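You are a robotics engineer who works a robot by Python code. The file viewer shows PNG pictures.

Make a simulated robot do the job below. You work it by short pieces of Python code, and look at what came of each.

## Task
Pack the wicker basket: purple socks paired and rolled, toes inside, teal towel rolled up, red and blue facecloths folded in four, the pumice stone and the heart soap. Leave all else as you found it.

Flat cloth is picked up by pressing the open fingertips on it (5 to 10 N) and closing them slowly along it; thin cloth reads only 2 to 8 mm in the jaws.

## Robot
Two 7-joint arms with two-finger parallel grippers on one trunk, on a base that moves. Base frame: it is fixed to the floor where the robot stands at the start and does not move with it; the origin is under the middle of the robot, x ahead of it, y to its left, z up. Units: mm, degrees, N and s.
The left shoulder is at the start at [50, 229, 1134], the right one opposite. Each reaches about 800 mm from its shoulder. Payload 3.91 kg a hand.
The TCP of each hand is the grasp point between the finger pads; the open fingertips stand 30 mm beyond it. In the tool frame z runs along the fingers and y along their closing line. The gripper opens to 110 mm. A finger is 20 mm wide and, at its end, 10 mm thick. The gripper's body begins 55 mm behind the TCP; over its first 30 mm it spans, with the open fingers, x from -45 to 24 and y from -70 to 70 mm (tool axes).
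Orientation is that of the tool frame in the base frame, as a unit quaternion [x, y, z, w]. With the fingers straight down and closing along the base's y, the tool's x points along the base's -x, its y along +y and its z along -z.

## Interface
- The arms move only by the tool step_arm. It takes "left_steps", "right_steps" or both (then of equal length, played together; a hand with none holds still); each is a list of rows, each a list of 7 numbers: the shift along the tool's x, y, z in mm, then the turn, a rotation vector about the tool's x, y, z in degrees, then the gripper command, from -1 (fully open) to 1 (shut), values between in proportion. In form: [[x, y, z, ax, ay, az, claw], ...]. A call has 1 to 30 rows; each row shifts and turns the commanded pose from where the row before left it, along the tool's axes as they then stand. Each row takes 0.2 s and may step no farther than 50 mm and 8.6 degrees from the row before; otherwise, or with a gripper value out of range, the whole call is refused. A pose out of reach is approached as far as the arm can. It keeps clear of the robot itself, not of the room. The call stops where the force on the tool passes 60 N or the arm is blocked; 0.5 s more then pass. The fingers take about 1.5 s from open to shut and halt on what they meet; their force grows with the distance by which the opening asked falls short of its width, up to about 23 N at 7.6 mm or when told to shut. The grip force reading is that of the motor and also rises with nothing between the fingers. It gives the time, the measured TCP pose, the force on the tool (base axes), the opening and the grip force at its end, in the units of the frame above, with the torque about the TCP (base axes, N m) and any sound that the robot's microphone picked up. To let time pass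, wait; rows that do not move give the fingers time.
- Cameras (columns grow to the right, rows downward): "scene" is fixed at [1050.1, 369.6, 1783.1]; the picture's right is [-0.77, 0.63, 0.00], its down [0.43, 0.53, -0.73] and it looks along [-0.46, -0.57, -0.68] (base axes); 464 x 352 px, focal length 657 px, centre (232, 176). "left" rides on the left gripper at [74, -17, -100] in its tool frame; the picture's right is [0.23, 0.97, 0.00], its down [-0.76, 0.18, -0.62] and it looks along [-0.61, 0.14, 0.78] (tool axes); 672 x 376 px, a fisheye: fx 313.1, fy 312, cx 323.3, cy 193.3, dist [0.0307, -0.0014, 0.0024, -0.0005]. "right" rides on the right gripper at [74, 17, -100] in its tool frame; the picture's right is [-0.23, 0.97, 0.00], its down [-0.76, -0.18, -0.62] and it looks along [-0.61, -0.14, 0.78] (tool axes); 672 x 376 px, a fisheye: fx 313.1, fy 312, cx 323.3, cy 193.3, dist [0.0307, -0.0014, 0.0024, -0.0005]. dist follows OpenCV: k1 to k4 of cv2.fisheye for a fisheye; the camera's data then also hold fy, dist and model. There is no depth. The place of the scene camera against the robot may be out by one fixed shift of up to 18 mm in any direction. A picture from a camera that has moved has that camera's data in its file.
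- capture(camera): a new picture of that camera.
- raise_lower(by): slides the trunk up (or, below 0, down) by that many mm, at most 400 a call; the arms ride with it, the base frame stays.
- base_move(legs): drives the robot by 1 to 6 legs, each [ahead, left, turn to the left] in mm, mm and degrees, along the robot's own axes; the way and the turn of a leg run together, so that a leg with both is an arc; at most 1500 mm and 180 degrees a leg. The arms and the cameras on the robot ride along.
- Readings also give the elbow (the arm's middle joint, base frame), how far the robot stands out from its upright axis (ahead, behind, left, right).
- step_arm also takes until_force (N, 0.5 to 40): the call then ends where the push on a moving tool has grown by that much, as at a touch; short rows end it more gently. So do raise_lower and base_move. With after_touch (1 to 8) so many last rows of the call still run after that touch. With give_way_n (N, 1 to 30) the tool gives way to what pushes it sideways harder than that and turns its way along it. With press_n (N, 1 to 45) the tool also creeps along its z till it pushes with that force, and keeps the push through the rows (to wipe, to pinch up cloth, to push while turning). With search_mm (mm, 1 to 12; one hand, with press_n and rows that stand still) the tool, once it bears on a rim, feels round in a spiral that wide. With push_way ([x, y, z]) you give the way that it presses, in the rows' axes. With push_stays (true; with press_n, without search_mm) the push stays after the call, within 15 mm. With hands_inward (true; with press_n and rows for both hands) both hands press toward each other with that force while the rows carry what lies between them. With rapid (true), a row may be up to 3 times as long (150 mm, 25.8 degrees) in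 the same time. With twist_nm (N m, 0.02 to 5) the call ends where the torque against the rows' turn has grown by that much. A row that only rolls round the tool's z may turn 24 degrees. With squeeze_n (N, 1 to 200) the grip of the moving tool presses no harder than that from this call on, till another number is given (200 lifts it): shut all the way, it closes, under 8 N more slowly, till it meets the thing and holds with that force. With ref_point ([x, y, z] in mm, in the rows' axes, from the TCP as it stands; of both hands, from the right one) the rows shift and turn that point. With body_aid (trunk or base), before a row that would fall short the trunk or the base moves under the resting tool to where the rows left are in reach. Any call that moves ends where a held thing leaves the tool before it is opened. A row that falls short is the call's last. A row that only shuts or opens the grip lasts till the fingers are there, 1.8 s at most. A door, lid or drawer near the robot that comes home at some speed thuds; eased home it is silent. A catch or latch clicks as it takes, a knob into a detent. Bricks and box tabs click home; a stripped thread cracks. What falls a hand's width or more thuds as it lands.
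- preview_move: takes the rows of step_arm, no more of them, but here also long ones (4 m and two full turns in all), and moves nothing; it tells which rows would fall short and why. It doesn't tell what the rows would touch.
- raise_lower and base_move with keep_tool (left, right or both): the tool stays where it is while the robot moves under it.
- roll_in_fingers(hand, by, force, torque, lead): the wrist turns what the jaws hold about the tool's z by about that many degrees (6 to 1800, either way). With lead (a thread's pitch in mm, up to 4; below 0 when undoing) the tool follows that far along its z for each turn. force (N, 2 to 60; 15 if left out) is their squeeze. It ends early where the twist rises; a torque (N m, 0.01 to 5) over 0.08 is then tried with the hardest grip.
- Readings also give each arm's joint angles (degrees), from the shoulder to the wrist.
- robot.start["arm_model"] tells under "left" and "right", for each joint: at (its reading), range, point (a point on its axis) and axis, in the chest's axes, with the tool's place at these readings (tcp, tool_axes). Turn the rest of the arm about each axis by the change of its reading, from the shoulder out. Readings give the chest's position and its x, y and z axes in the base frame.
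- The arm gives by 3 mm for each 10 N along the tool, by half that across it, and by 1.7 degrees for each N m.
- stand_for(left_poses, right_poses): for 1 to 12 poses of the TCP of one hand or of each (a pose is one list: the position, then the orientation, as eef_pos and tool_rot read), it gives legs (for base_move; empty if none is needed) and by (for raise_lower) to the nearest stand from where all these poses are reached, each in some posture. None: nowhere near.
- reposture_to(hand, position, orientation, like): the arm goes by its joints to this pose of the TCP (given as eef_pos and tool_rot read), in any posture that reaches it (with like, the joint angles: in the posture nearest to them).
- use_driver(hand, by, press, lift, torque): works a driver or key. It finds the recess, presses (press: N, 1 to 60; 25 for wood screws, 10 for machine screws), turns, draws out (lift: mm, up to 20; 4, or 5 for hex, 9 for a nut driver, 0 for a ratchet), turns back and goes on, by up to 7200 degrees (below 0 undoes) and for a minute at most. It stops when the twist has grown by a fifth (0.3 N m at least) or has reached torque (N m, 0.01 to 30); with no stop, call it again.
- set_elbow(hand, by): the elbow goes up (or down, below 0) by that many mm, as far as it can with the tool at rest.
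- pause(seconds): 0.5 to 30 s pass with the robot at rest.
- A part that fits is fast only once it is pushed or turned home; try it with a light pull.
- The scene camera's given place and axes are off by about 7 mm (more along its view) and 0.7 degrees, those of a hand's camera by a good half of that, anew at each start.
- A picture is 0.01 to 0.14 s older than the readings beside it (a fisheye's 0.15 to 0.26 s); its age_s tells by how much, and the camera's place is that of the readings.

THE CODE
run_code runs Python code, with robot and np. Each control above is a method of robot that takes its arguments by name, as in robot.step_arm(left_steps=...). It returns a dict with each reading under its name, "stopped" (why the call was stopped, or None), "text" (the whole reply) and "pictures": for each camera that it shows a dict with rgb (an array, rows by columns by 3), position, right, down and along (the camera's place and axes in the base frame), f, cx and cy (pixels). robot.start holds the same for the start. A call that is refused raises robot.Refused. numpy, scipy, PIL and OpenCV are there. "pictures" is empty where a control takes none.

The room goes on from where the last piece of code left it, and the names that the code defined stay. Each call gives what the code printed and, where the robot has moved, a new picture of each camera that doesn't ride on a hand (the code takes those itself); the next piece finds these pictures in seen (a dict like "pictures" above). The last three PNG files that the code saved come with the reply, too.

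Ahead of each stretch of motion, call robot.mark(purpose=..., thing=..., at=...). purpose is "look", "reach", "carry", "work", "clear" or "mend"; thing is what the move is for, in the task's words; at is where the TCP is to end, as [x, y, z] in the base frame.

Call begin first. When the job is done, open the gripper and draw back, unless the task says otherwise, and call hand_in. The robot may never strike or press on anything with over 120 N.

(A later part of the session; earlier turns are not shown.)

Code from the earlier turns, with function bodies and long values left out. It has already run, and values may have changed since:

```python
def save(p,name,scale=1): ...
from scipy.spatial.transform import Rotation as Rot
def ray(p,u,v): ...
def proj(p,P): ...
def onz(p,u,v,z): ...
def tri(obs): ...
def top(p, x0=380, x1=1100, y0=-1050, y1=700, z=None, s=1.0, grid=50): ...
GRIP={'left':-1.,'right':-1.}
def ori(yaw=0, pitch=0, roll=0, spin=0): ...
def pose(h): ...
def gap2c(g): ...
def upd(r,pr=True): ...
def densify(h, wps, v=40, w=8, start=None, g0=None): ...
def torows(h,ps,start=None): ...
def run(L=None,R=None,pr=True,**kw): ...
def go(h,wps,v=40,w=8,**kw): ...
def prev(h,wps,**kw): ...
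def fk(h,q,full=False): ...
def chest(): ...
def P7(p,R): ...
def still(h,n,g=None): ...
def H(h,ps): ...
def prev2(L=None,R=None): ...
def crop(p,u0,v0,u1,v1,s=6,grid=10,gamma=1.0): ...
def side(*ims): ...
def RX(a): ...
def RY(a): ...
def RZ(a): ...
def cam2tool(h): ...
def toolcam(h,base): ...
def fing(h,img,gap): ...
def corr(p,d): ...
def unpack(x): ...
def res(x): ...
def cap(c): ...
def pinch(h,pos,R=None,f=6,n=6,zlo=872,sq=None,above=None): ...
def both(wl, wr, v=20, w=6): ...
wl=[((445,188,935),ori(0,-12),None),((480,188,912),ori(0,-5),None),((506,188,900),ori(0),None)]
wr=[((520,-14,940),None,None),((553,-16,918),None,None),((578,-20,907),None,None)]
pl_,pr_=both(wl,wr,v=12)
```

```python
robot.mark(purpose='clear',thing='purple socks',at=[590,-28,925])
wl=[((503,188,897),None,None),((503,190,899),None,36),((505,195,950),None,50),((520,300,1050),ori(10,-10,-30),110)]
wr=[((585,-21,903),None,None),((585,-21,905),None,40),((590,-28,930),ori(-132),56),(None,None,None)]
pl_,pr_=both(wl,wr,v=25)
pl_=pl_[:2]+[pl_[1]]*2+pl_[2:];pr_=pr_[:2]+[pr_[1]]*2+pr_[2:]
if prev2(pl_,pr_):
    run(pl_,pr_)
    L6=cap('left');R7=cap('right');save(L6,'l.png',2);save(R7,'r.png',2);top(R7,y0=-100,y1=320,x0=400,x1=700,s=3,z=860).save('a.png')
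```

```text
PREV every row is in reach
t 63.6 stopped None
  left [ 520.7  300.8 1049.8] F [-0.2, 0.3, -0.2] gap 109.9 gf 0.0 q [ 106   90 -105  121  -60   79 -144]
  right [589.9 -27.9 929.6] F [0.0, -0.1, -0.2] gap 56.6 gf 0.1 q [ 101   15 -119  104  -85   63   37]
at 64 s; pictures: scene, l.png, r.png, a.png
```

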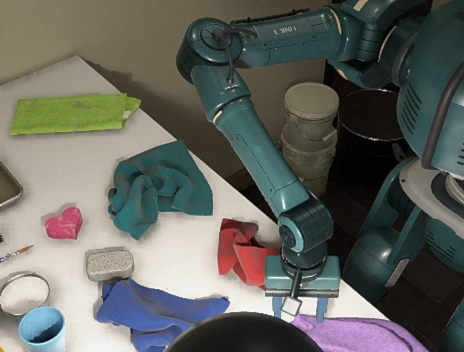

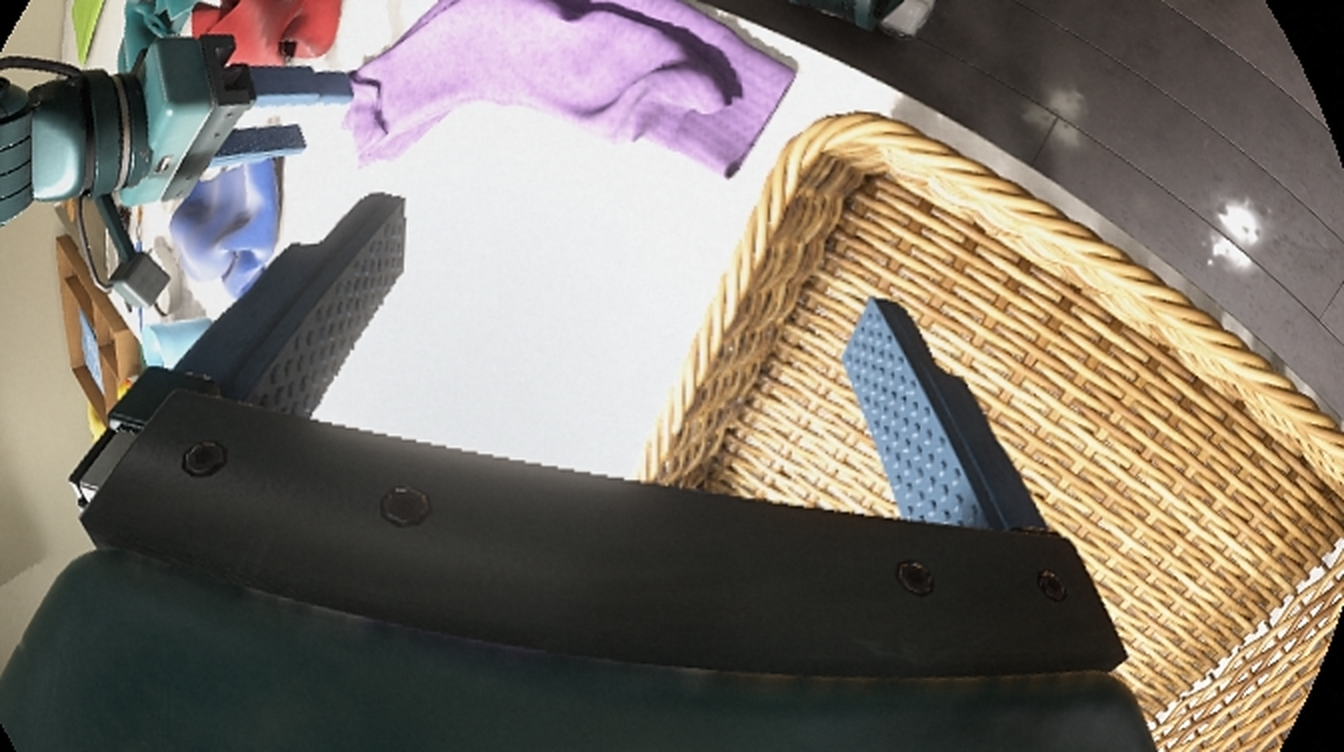

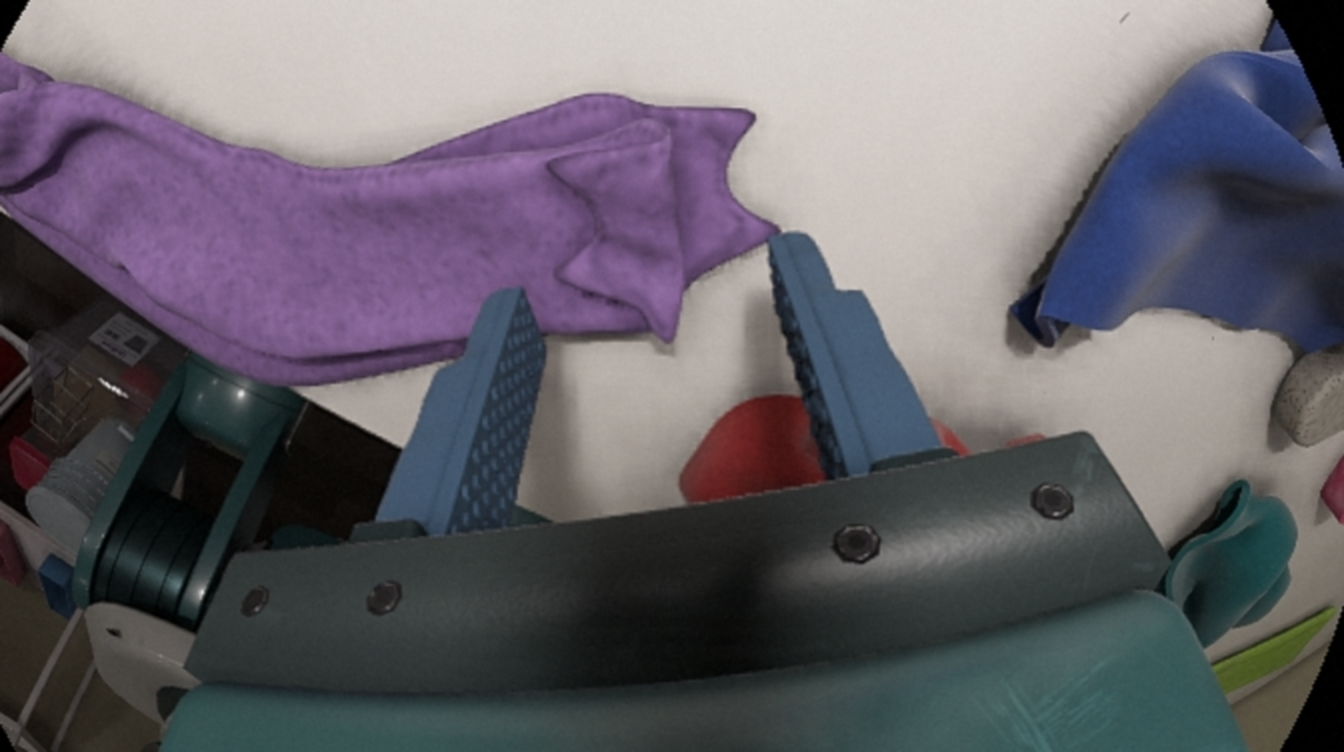

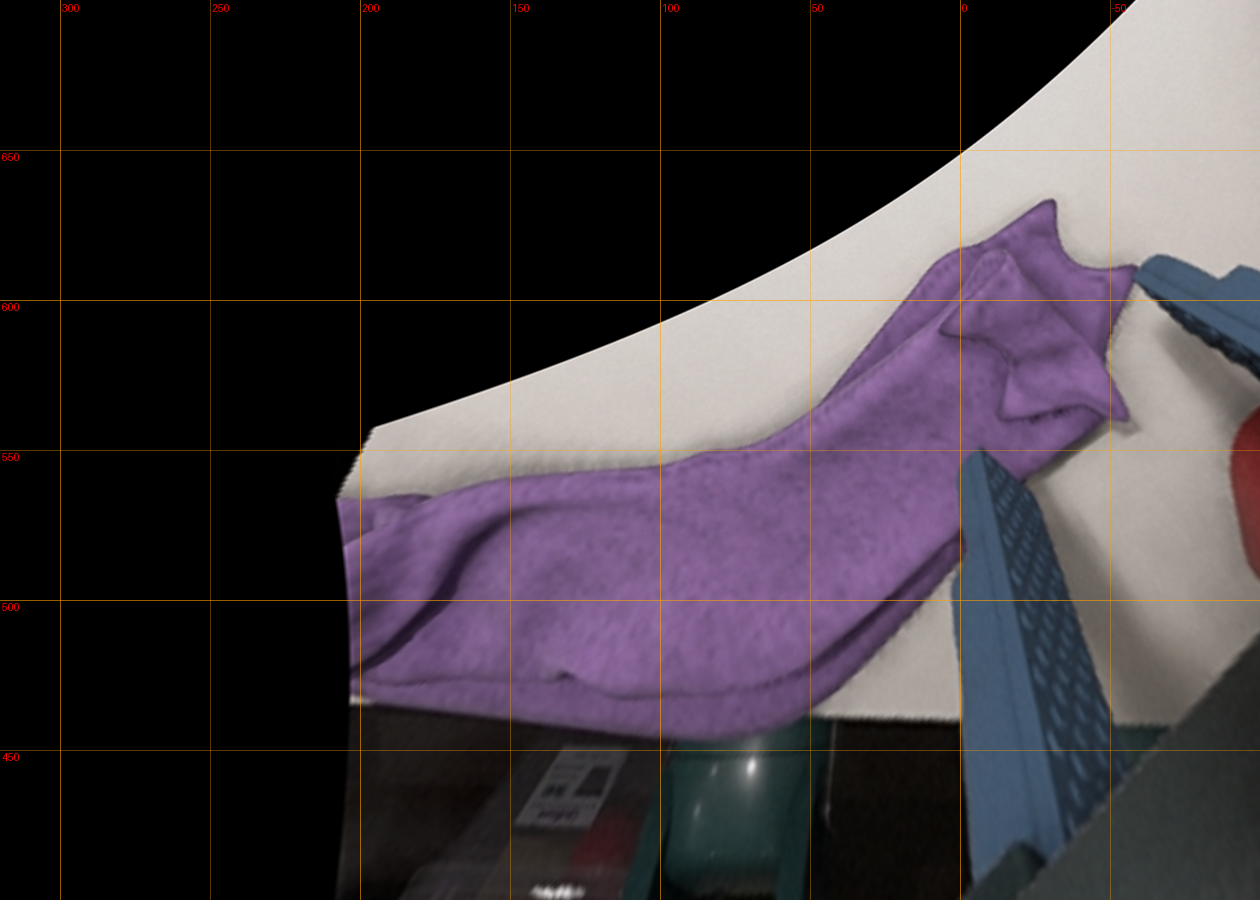

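```python
ZH={'right':857.5,'left':850.5}
class RF:
    def __init__(s,h,O,ang,yaw):
        s.h=h;s.O=np.array([*O,0.]);s.f=np.array([np.cos(np.radians(ang)),np.sin(np.radians(ang)),0]);s.ax=np.cross([0,0,1],s.f);s.R0=ori(yaw)
    def R(s,th): return Rot.from_rotvec(s.ax*np.radians(th))*s.R0
    def wp(s,S,Hh,th,g=None,n=1,lat=0):
        R=s.R(th);T=s.O+s.f*S+s.ax*lat+np.array([0,0,ZH[s.h]+Hh])
        return (T-30*R.apply([0,0,1]),R,g,n)
    def now(s):
        p,R=pose(s.h);z=R.apply([0,0,1]);T=p+30*z-s.O
        return np.round([T@s.f,T[2]-ZH[s.h],np.degrees(np.arctan2(-z@s.f,-z[2])),T@s.ax],1)
    def sh(s,P):
        T=np.array([P[0],P[1],0])-s.O;return np.round([T@s.f,T@s.ax],1)
fr=RF('right',(606,-43),139,-131)
robot.mark(purpose='reach',thing='purple socks',at=list(fr.wp(20,3,-6)[0]))
go('right',[fr.wp(20,20,-6,34,3)],v=15,pr=False)
go('right',[fr.wp(20,-6,-6,34)],v=5,until_force=3);print(fr.now())
Ra=cap('right')
S,Hh,th,_=fr.now()
r=go('right',[fr.wp(S+14,Hh-0.5,-6,0,7),(None,None,0,2)],press_n=5);print(fr.now())
Rb=cap('right');side(crop(Ra,200,30,450,260,3,20),crop(Rb,200,30,450,260,3,20)).save('a.png')
```

```text
t 66.3 stopped stopped in row 6 (right hand): the force on the tool changed by as much as was asked; the commanded pose now lies on the row's line, as far along as the tool got
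  left [ 519.5  300.4 1049.8] F [0.1, 0.3, 0.1] gap 109.9 gf 0.1 q [ 106   90 -105  121  -60   79 -144]
  right [593.1 -31.6 888.9] F [0.3, -0.3, 1.2] gap 34.5 gf 0.2 q [  95   16 -120  100  -84   58   30]
[20.2  1.6 -5.8 -0.2]
t 68.3 stopped None
  left [ 519.7  300.3 1049.9] F [0.1, 0.3, 0.1] gap 109.9 gf 0.0 q [ 106   90 -105  121  -60   79 -144]
  right [583.3 -22.2 888.5] F [0.8, -1.2, 4.9] gap 4.8 gf 4.3 q [  95   15 -120  100  -84   58   32]
[33.9  1.2 -6.1 -0.8]
at 68 s; pictures: scene, a.png
```

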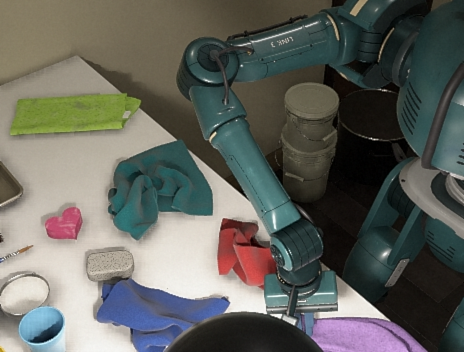

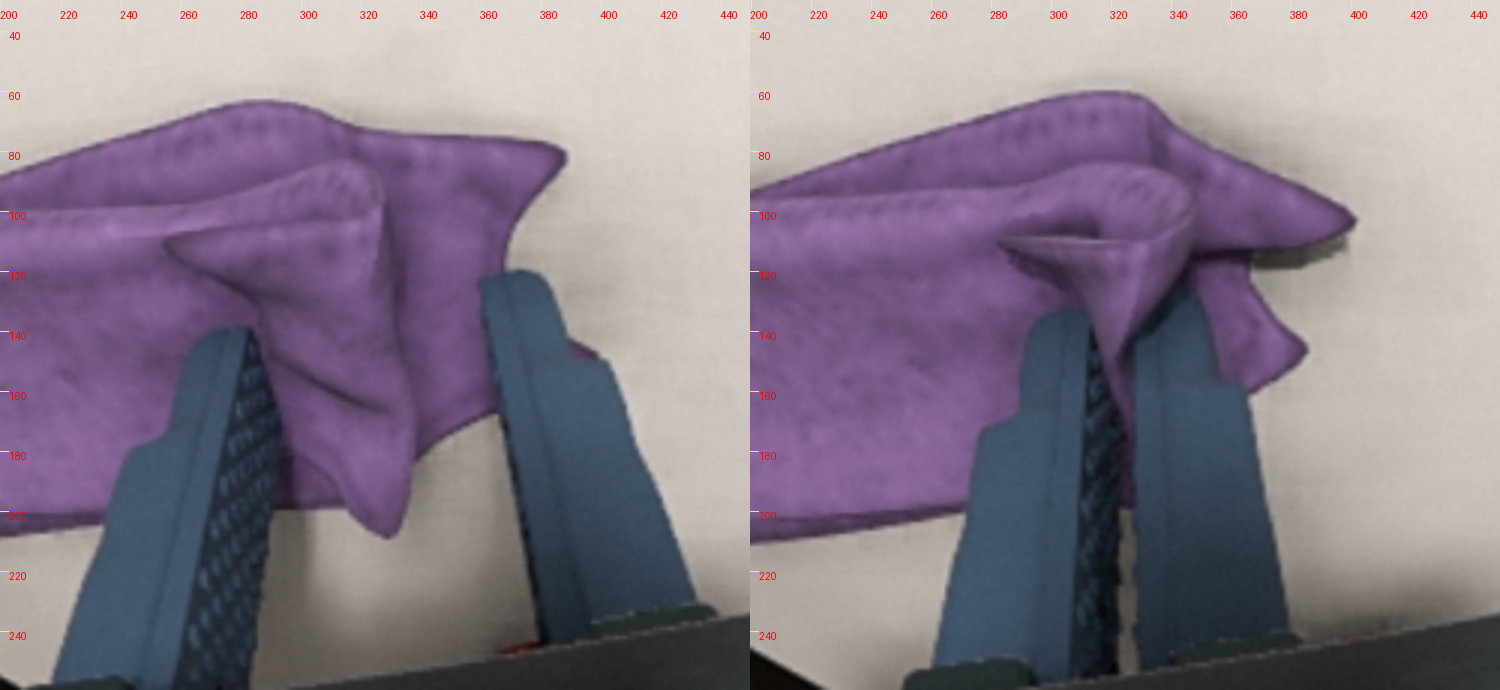

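```python
robot.mark(purpose='work',thing='purple socks',at=list(fr.wp(40,22,10)[0]))
r=go('right',[(None,None,0,2),fr.wp(36,12,0,0,2),fr.wp(42,24,12,0,2)],v=10);print(fr.now())
Rb=cap('right');La=cap('left');side(crop(Rb,200,30,450,260,3,20),crop(La,100,0,260,130,5,20)).save('a.png')
```

```text
t 70.1 stopped None
  left [ 519.9  300.4 1049.9] F [0.1, 0.3, 0.1] gap 109.9 gf 0.0 q [ 106   90 -105  121  -60   79 -144]
  right [568.9 -11.7 909.4] F [0.2, -0.3, -0.2] gap 4.6 gf 3.3 q [ 102    4 -123  107  -95   65   53]
[42.4 22.5 11.7  0.6]
at 70 s; pictures: scene, a.png
```

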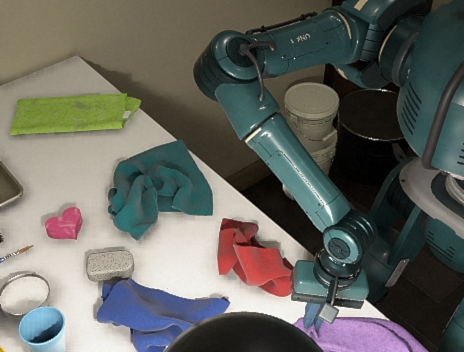

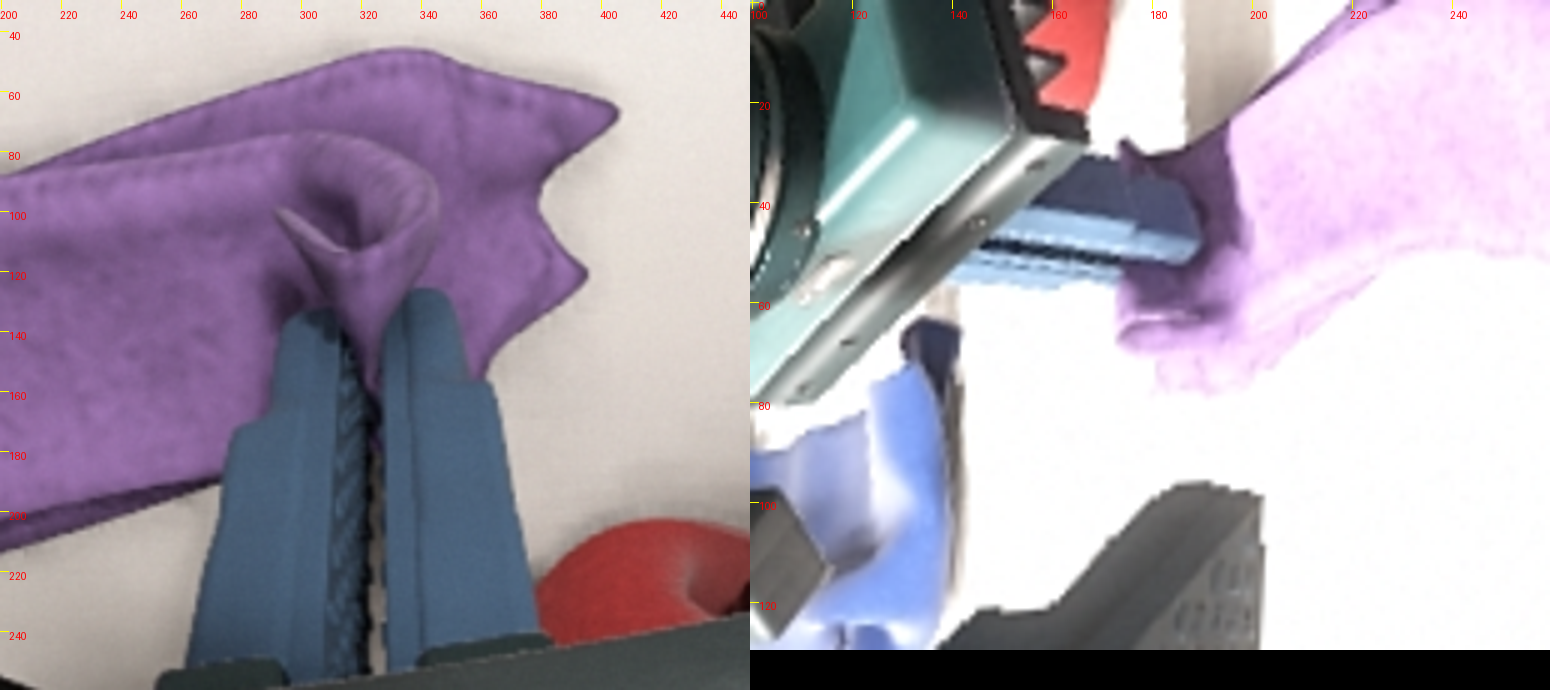

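```python
print(GRIP);print(r['text'])
ws=[fr.wp(50,22,30,0,2),fr.wp(57,17,42,0,2)]
ps=densify('right',ws,v=10,w=6)
if prev2(None,ps):
    run(None,ps);print(fr.now())
    Rb=cap('right');La=cap('left');side(crop(Rb,200,30,450,260,3,20),crop(La,100,0,260,130,5,20)).save('a.png')
```

```text
{'left': -0.9999999999999999, 'right': 1.0}
t: 70.1
left_eef_pos: [519.9, 300.4, 1049.9]
left_tool_rot: [-0.064, 0.96, -0.266, -0.062]
left_force: [0.1, 0.3, 0.1]
left_ft_torque: [-0.03, 0.01, -0.01]
left_finger_gap: 109.9
left_grip_force: 0.0
left_joint angles: [105.7, 89.7, -104.6, 121.1, -59.7, 79.3, -143.5]
left_elbow: [270.1, 538.9, 1207.0]
right_eef_pos: [568.9, -11.7, 909.4]
right_tool_rot: [0.905, 0.413, 0.044, 0.092]
right_force: [0.2, -0.3, -0.2]
right_ft_torque: [0.05, 0.03, 0.0]
right_finger_gap: 4.6
right_grip_force: 3.3
right_joint angles: [102.4, 4.4, -123.1, 107.0, -95.0, 65.0, 52.9]
right_elbow: [552.9, -236.9, 1261.9]
right joints allow a turn about the tool's z of: [120.0, -220.0]
trunk travel left (down, up): [-426.0, 77.0]
robot x, y, heading: [194.3, -0.9, -0.1]
stands out: [430.0, 300.0, 600.0, 300.0]
chest position: [197.8, 0.0, 1205.8]
chest axes: [[1.0, -0.0017, 0.0], [0.0017, 1.0, 0.0], [0.0, 0.0, 1.0]]
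PREV every row is in reach
t 71.8 stopped None
  left [ 519.8  300.4 1049.7] F [-0.2, 0.2, 0.5] gap 109.9 gf 0.0 q [ 106   90 -104  121  -59   80 -143]
  right [547.8   8.3 896.6] F [0.6, -1.1, 0.1] gap 4.6 gf 3.3 q [  96  -16 -126  102 -106   92   73]
[57.5 16.8 42.1 -0.5]
at 72 s; pictures: scene, a.png
```

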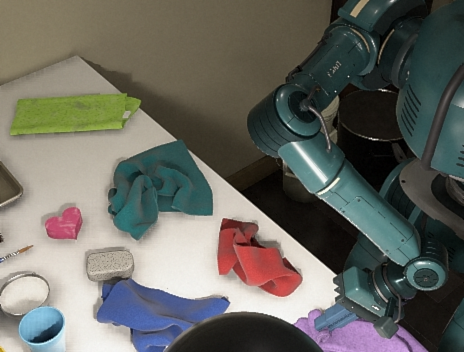

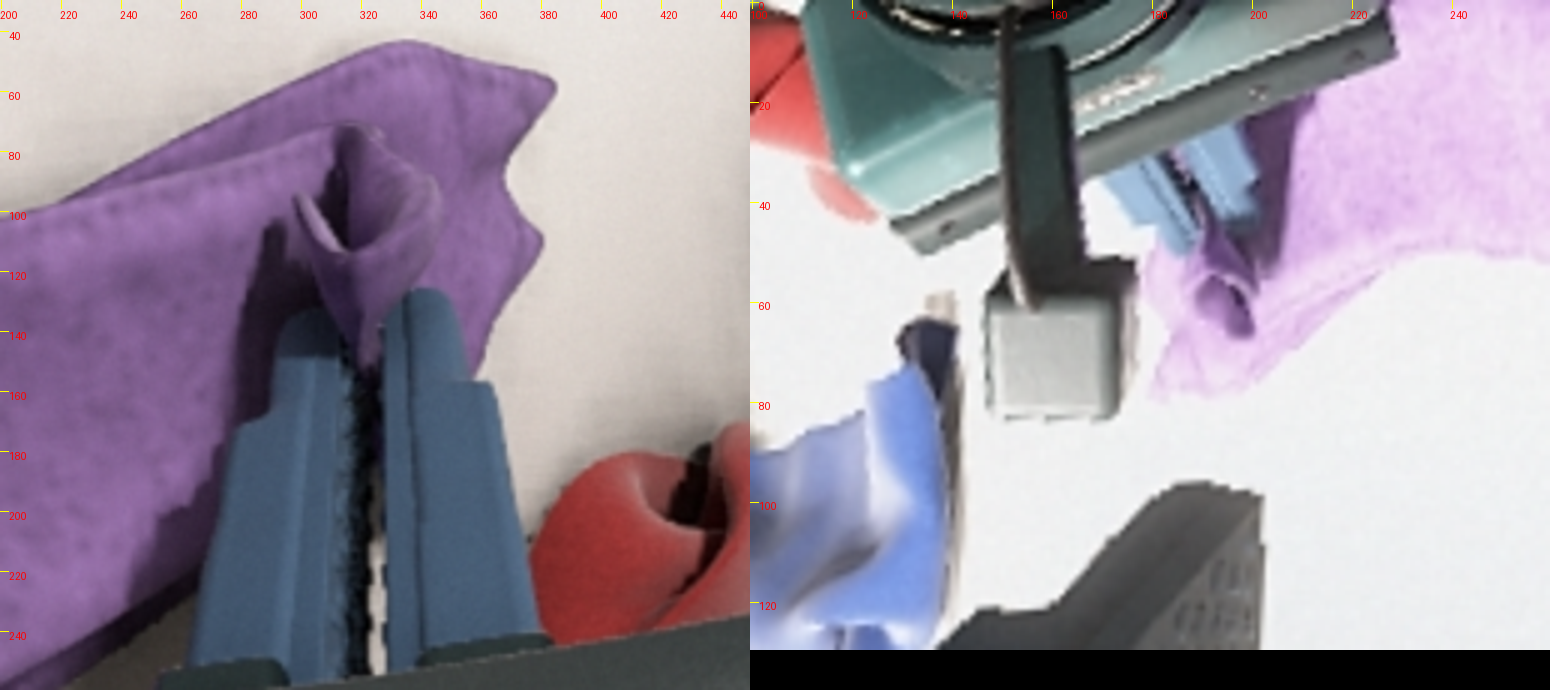

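```python
robot.mark(purpose='clear',thing='purple socks',at=list(fr.wp(20,40,0)[0]))
ws=[fr.wp(55,19,42,18,3),fr.wp(76,44,40,22,3),fr.wp(50,55,20,26,2),fr.wp(16,30,0,26,3)]
go('right',ws,v=15,w=7);print(fr.now())
Rb=cap('right');La=cap('left');side(crop(Rb,200,30,450,260,3,20),crop(La,100,0,260,130,5,20)).save('a.png')
top(Rb,y0=-100,y1=120,x0=480,x1=680,s=4,z=856,grid=20).save('b.png')
```

```text
t 74.8 stopped None
  left [ 519.9  300.5 1049.8] F [0.0, 0.4, -0.1] gap 109.9 gf 0.0 q [ 106   90 -105  121  -60   79 -144]
  right [594.5 -32.7 917.8] F [0.1, 0.2, -0.1] gap 26.0 gf 0.2 q [  90   19 -108  103  -94   72   35]
[15.6 30.3 -0.4 -0.1]
at 75 s; pictures: scene, a.png, b.png
```

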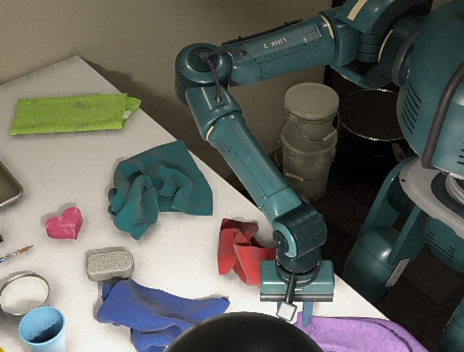

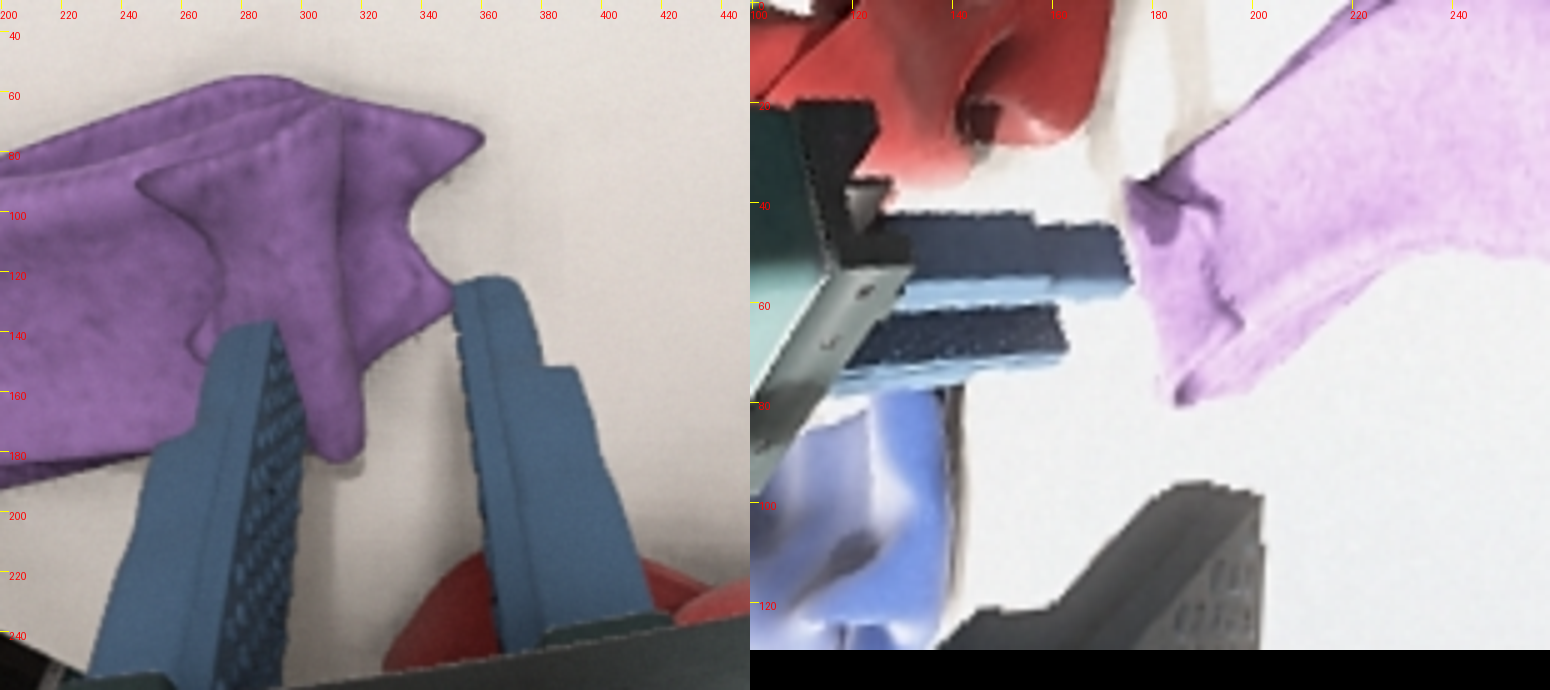

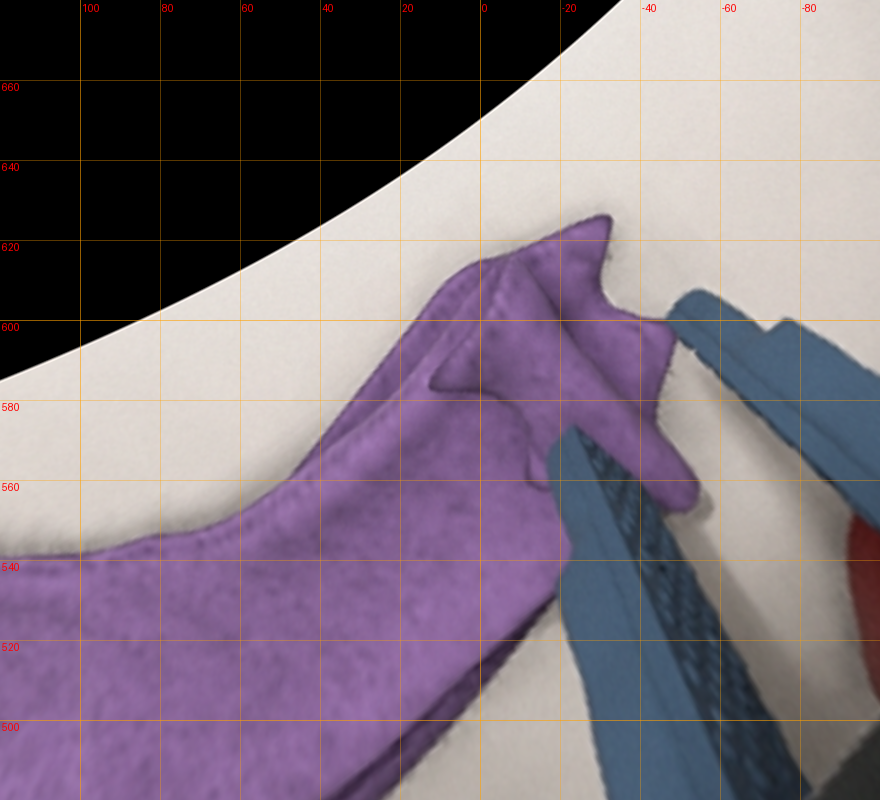

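```python
robot.mark(purpose='reach',thing='purple socks',at=list(fr.wp(24,2,-6)[0]))
go('right',[fr.wp(24,14,-6,46,3,lat=-3)],v=15,pr=False)
go('right',[fr.wp(24,-6,-6,46,lat=-3)],v=5,until_force=3);print(fr.now())
Ra=cap('right')
S,Hh,th,_=fr.now()
r=go('right',[fr.wp(S+8,Hh-0.5,-6,22,5,lat=-3)],press_n=7);print(fr.now())
Rb=cap('right');side(crop(Ra,200,30,450,260,3,20),crop(Rb,200,30,450,260,3,20)).save('a.png')
```

```text
t 77.3 stopped stopped in row 5 (right hand): the force on the tool changed by as much as was asked; the commanded pose now lies on the row's line, as far along as the tool got
  left [ 519.6  300.4 1049.8] F [-0.1, 0.5, 0.2] gap 109.9 gf 0.1 q [ 106   90 -105  121  -60   79 -144]
  right [592.5 -27.  888. ] F [0.3, -0.1, 0.6] gap 45.5 gf 0.1 q [  85   20 -108   99  -92   68   30]
[23.8  0.7 -5.9 -3.2]
t 78.6 stopped None
  left [ 519.6  300.2 1049.8] F [-0.1, 0.5, 0.2] gap 109.9 gf 0.0 q [ 106   90 -105  121  -60   79 -144]
  right [586.5 -21.2 887. ] F [0.9, -1.6, 6.8] gap 21.6 gf 0.0 q [  85   19 -108  100  -93   68   32]
[32.1 -0.3 -6.  -3.8]
at 79 s; pictures: scene, a.png
```

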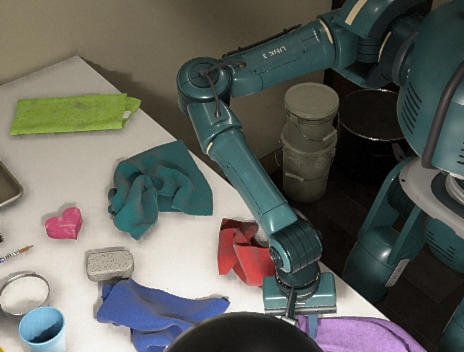

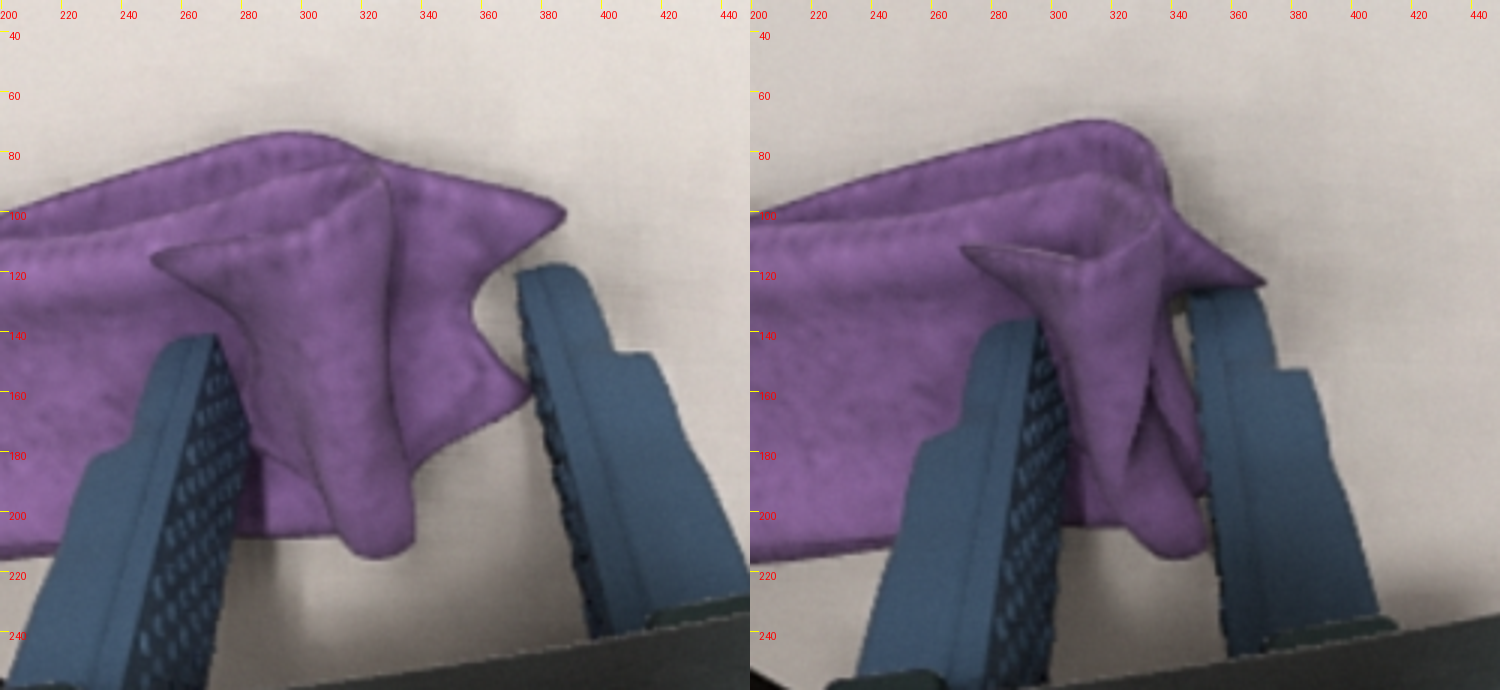

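```python
S,Hh,th,_=fr.now()
robot.mark(purpose='work',thing='purple socks',at=list(fr.wp(50,28,15)[0]))
r=go('right',[fr.wp(S+6,Hh-0.5,-6,0,2,lat=-3),(None,None,0,3)],press_n=6,squeeze_n=12);print(fr.now())
r=go('right',[fr.wp(42,15,0,0,2,lat=-3),fr.wp(52,30,15,0,2,lat=-3)],v=10);print(fr.now())
Rb=cap('right');La=cap('left');side(crop(Rb,200,30,450,260,3,20),crop(La,100,0,260,130,5,20)).save('a.png')
```

```text
t 80.1 stopped None
  left [ 519.5  300.5 1049.9] F [0.0, 0.5, 0.0] gap 109.9 gf 0.0 q [ 106   90 -105  121  -60   79 -144]
  right [581.6 -17.5 887.6] F [0.0, 0.4, 6.7] gap 6.9 gf 17.1 q [  85   19 -108  100  -93   68   32]
[38.4  0.3 -6.3 -3.4]
t 81.5 stopped None
  left [ 519.9  300.4 1049.9] F [0.0, 0.3, 0.1] gap 109.9 gf 0.0 q [ 106   90 -105  121  -60   79 -144]
  right [562.7  -2.1 914.5] F [0.3, -0.4, 0.0] gap 6.7 gf 16.1 q [  92    6 -112  106 -103   81   54]
[51.6 28.1 15.2 -2.1]
at 81 s; pictures: scene, a.png
```

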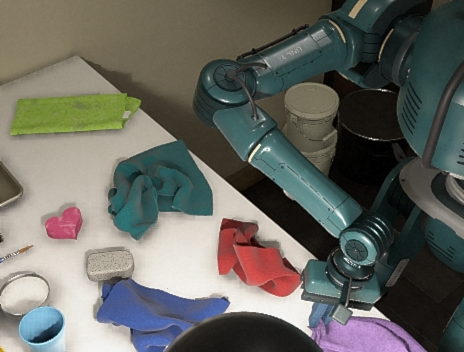

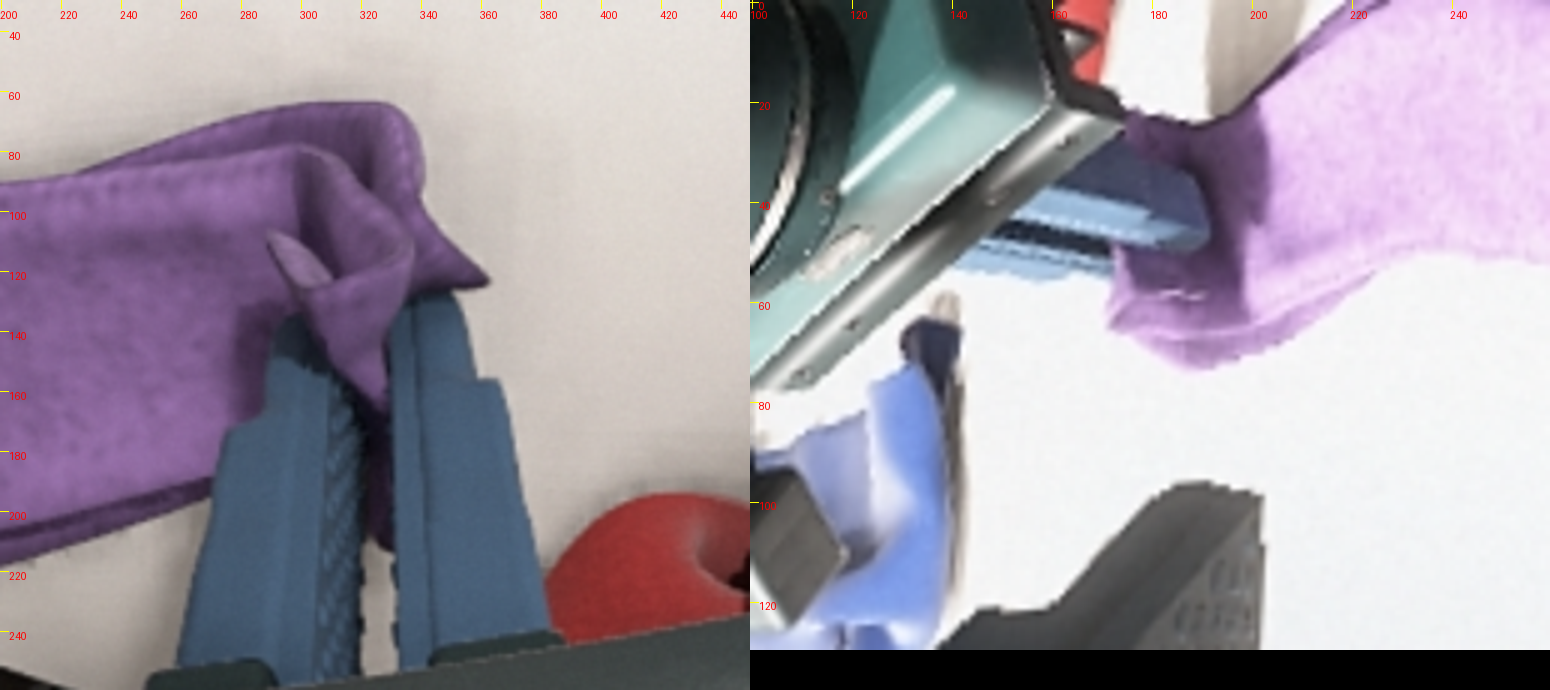

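```python
for th in (45,40,35,30):
    ps=densify('right',[fr.wp(72,32,th*0.75,0,2,lat=-2),fr.wp(92,22,th,0,2,lat=-1),fr.wp(94,16,th,0,1,lat=-1)],v=10,w=6)
    ps2=densify('right',[fr.wp(116,44,th,0,2,lat=-1)],v=10,w=6,start=ps[-1][:2])
    if prev2(None,ps+ps2):
        robot.mark(purpose='work',thing='purple socks',at=list(ps[-1][0]))
        run(None,ps);print(fr.now())
        Rb=cap('right');La=cap('left');side(crop(Rb,200,30,450,260,3,20),crop(La,100,0,260,130,5,20)).save('a.png')
        break
```

```text
PREV every row is in reach
t 83.3 stopped None
  left [ 519.9  300.3 1049.9] F [0.2, 0.3, 0.2] gap 109.9 gf 0.1 q [ 106   90 -105  121  -60   79 -144]
  right [519.9  33.7 894.3] F [0.6, -1.0, 0.5] gap 6.4 gf 16.3 q [  89  -21 -123   98 -109  101   75]
[94.1 15.6 44.9 -1.5]
at 83 s; pictures: scene, a.png
```

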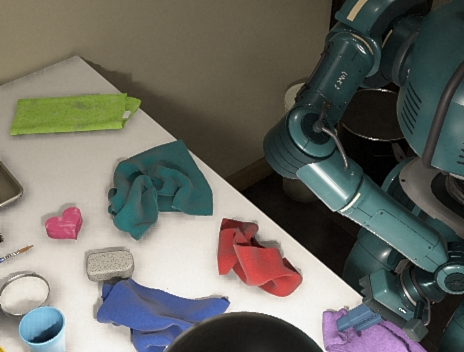

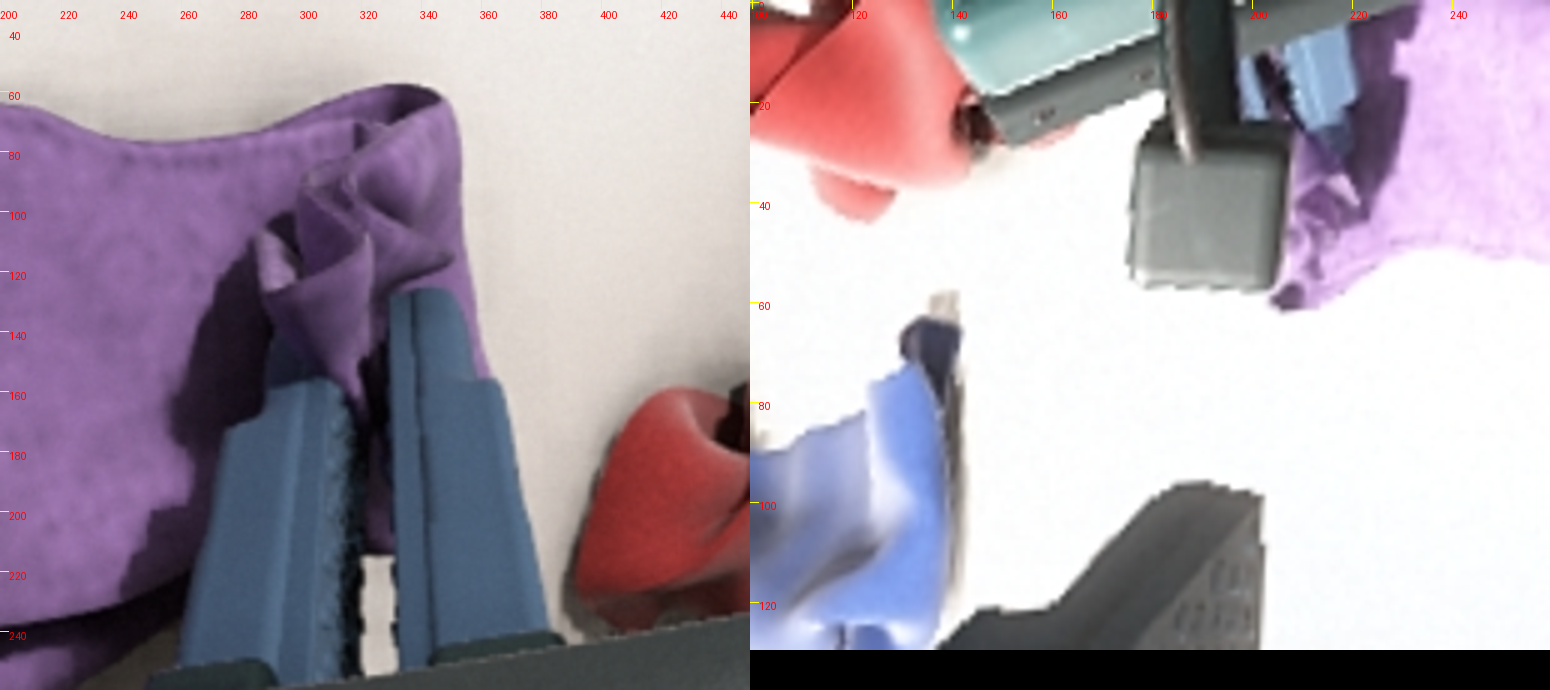

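```python
robot.mark(purpose='clear',thing='purple socks',at=list(fr.wp(85,50,0)[0]))
ws=[fr.wp(95,19,44,17,3,lat=-1),fr.wp(118,42,42,20,3,lat=-1),fr.wp(105,58,22,35,2),fr.wp(85,50,0,50,3)]
go('right',ws,v=15,w=7);print(fr.now())
Rb=cap('right');La=cap('left');side(crop(Rb,170,10,450,260,3,20),crop(La,140,0,280,130,5,20)).save('a.png')
top(Rb,y0=-60,y1=180,x0=430,x1=650,s=4,z=860,grid=20).save('b.png')
```

```text
t 86.5 stopped None
  left [ 519.8  300.7 1049.7] F [-0.1, 0.2, -0.1] gap 109.9 gf 0.0 q [ 106   90 -105  121  -60   79 -144]
  right [541.8  12.6 937. ] F [-0.1, -0.5, -0.1] gap 50.6 gf 0.0 q [  88   13 -103  109  -97   78   47]
[84.9 49.5  0.1 -0. ]
at 86 s; pictures: scene, a.png, b.png
```

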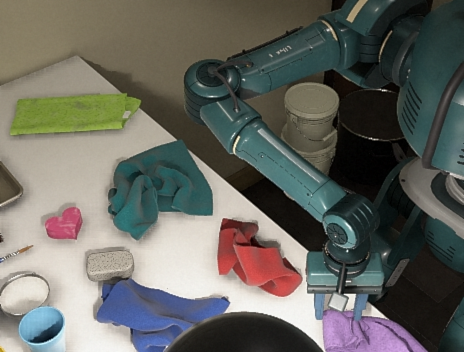

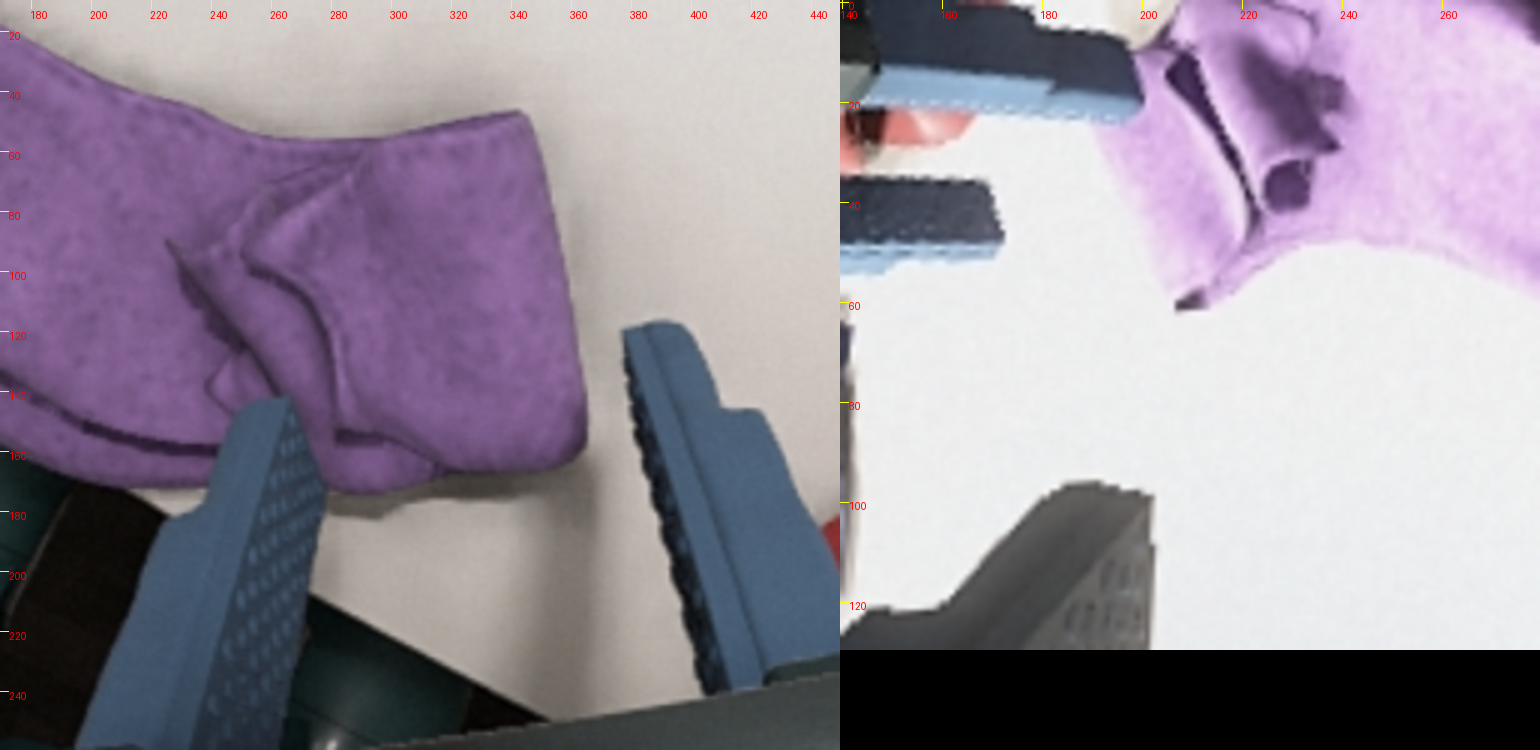

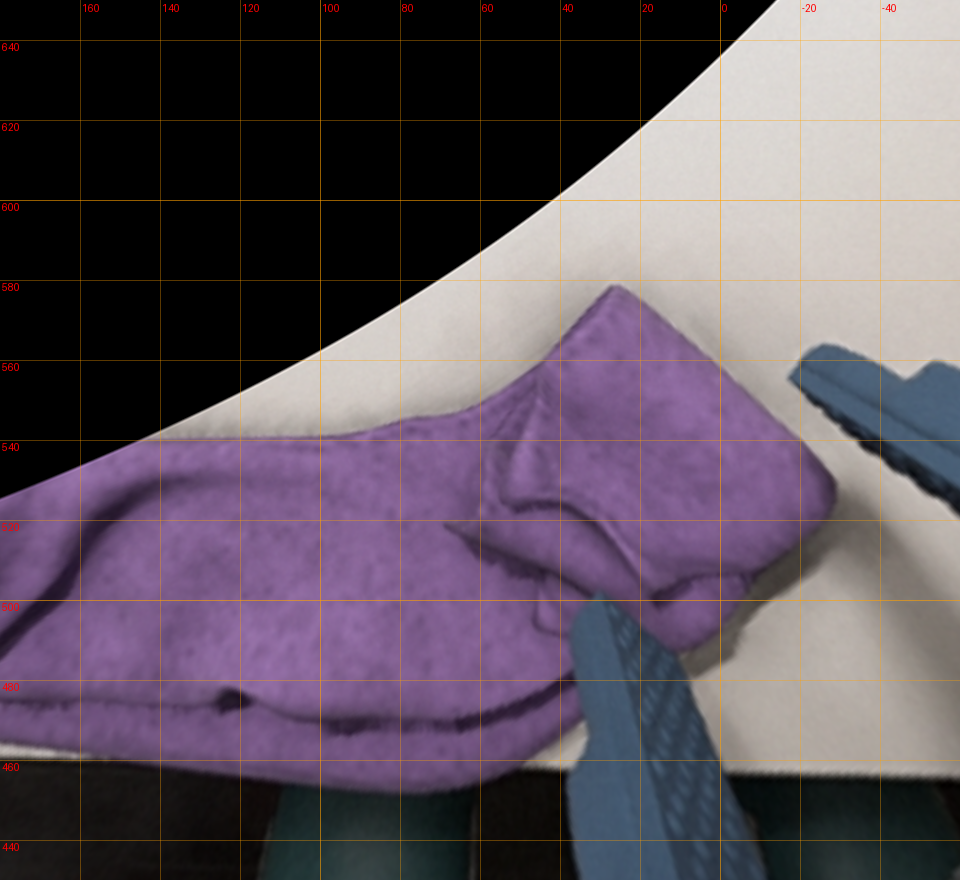

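```python
fl=RF('left',(606,-43),139,49)
pr_=densify('right',[((570,-60,1000),ori(-150),None),((640,-200,1040),ori(-180,0),70)],v=40,w=7)
pl_=densify('left',[((525,200,1030),ori(20,-5,-15),60,4),((535,60,960),ori(42),40),fl.wp(80,32,-6,36,3,lat=0)],v=35,w=7)
if prev2(pl_,pr_):
    robot.mark(purpose='reach',thing='purple socks',at=list(fl.wp(80,2,-6)[0]))
    run(pl_,pr_);print(fl.now())
    Rb=cap('right');La=cap('left');save(La,'l.png',2);save(Rb,'r.png',2)
    top(La,y0=-60,y1=180,x0=430,x1=650,s=4,z=860,grid=20).save('b.png')
```

```text
PREV every row is in reach
t 89.4 stopped None
  left [548.1   6.9 912.1] F [0.3, 0.3, 0.1] gap 37.5 gf 0.1 q [  91   12 -111  104  -89   73  -40]
  right [ 640.5 -199.5 1039.7] F [0.0, -0.4, -0.3] gap 69.9 gf 0.0 q [ 99  48 -98 107 -84  88  59]
[79.7 31.8 -6.3  0.3]
at 89 s; pictures: scene, l.png, r.png, b.png
```

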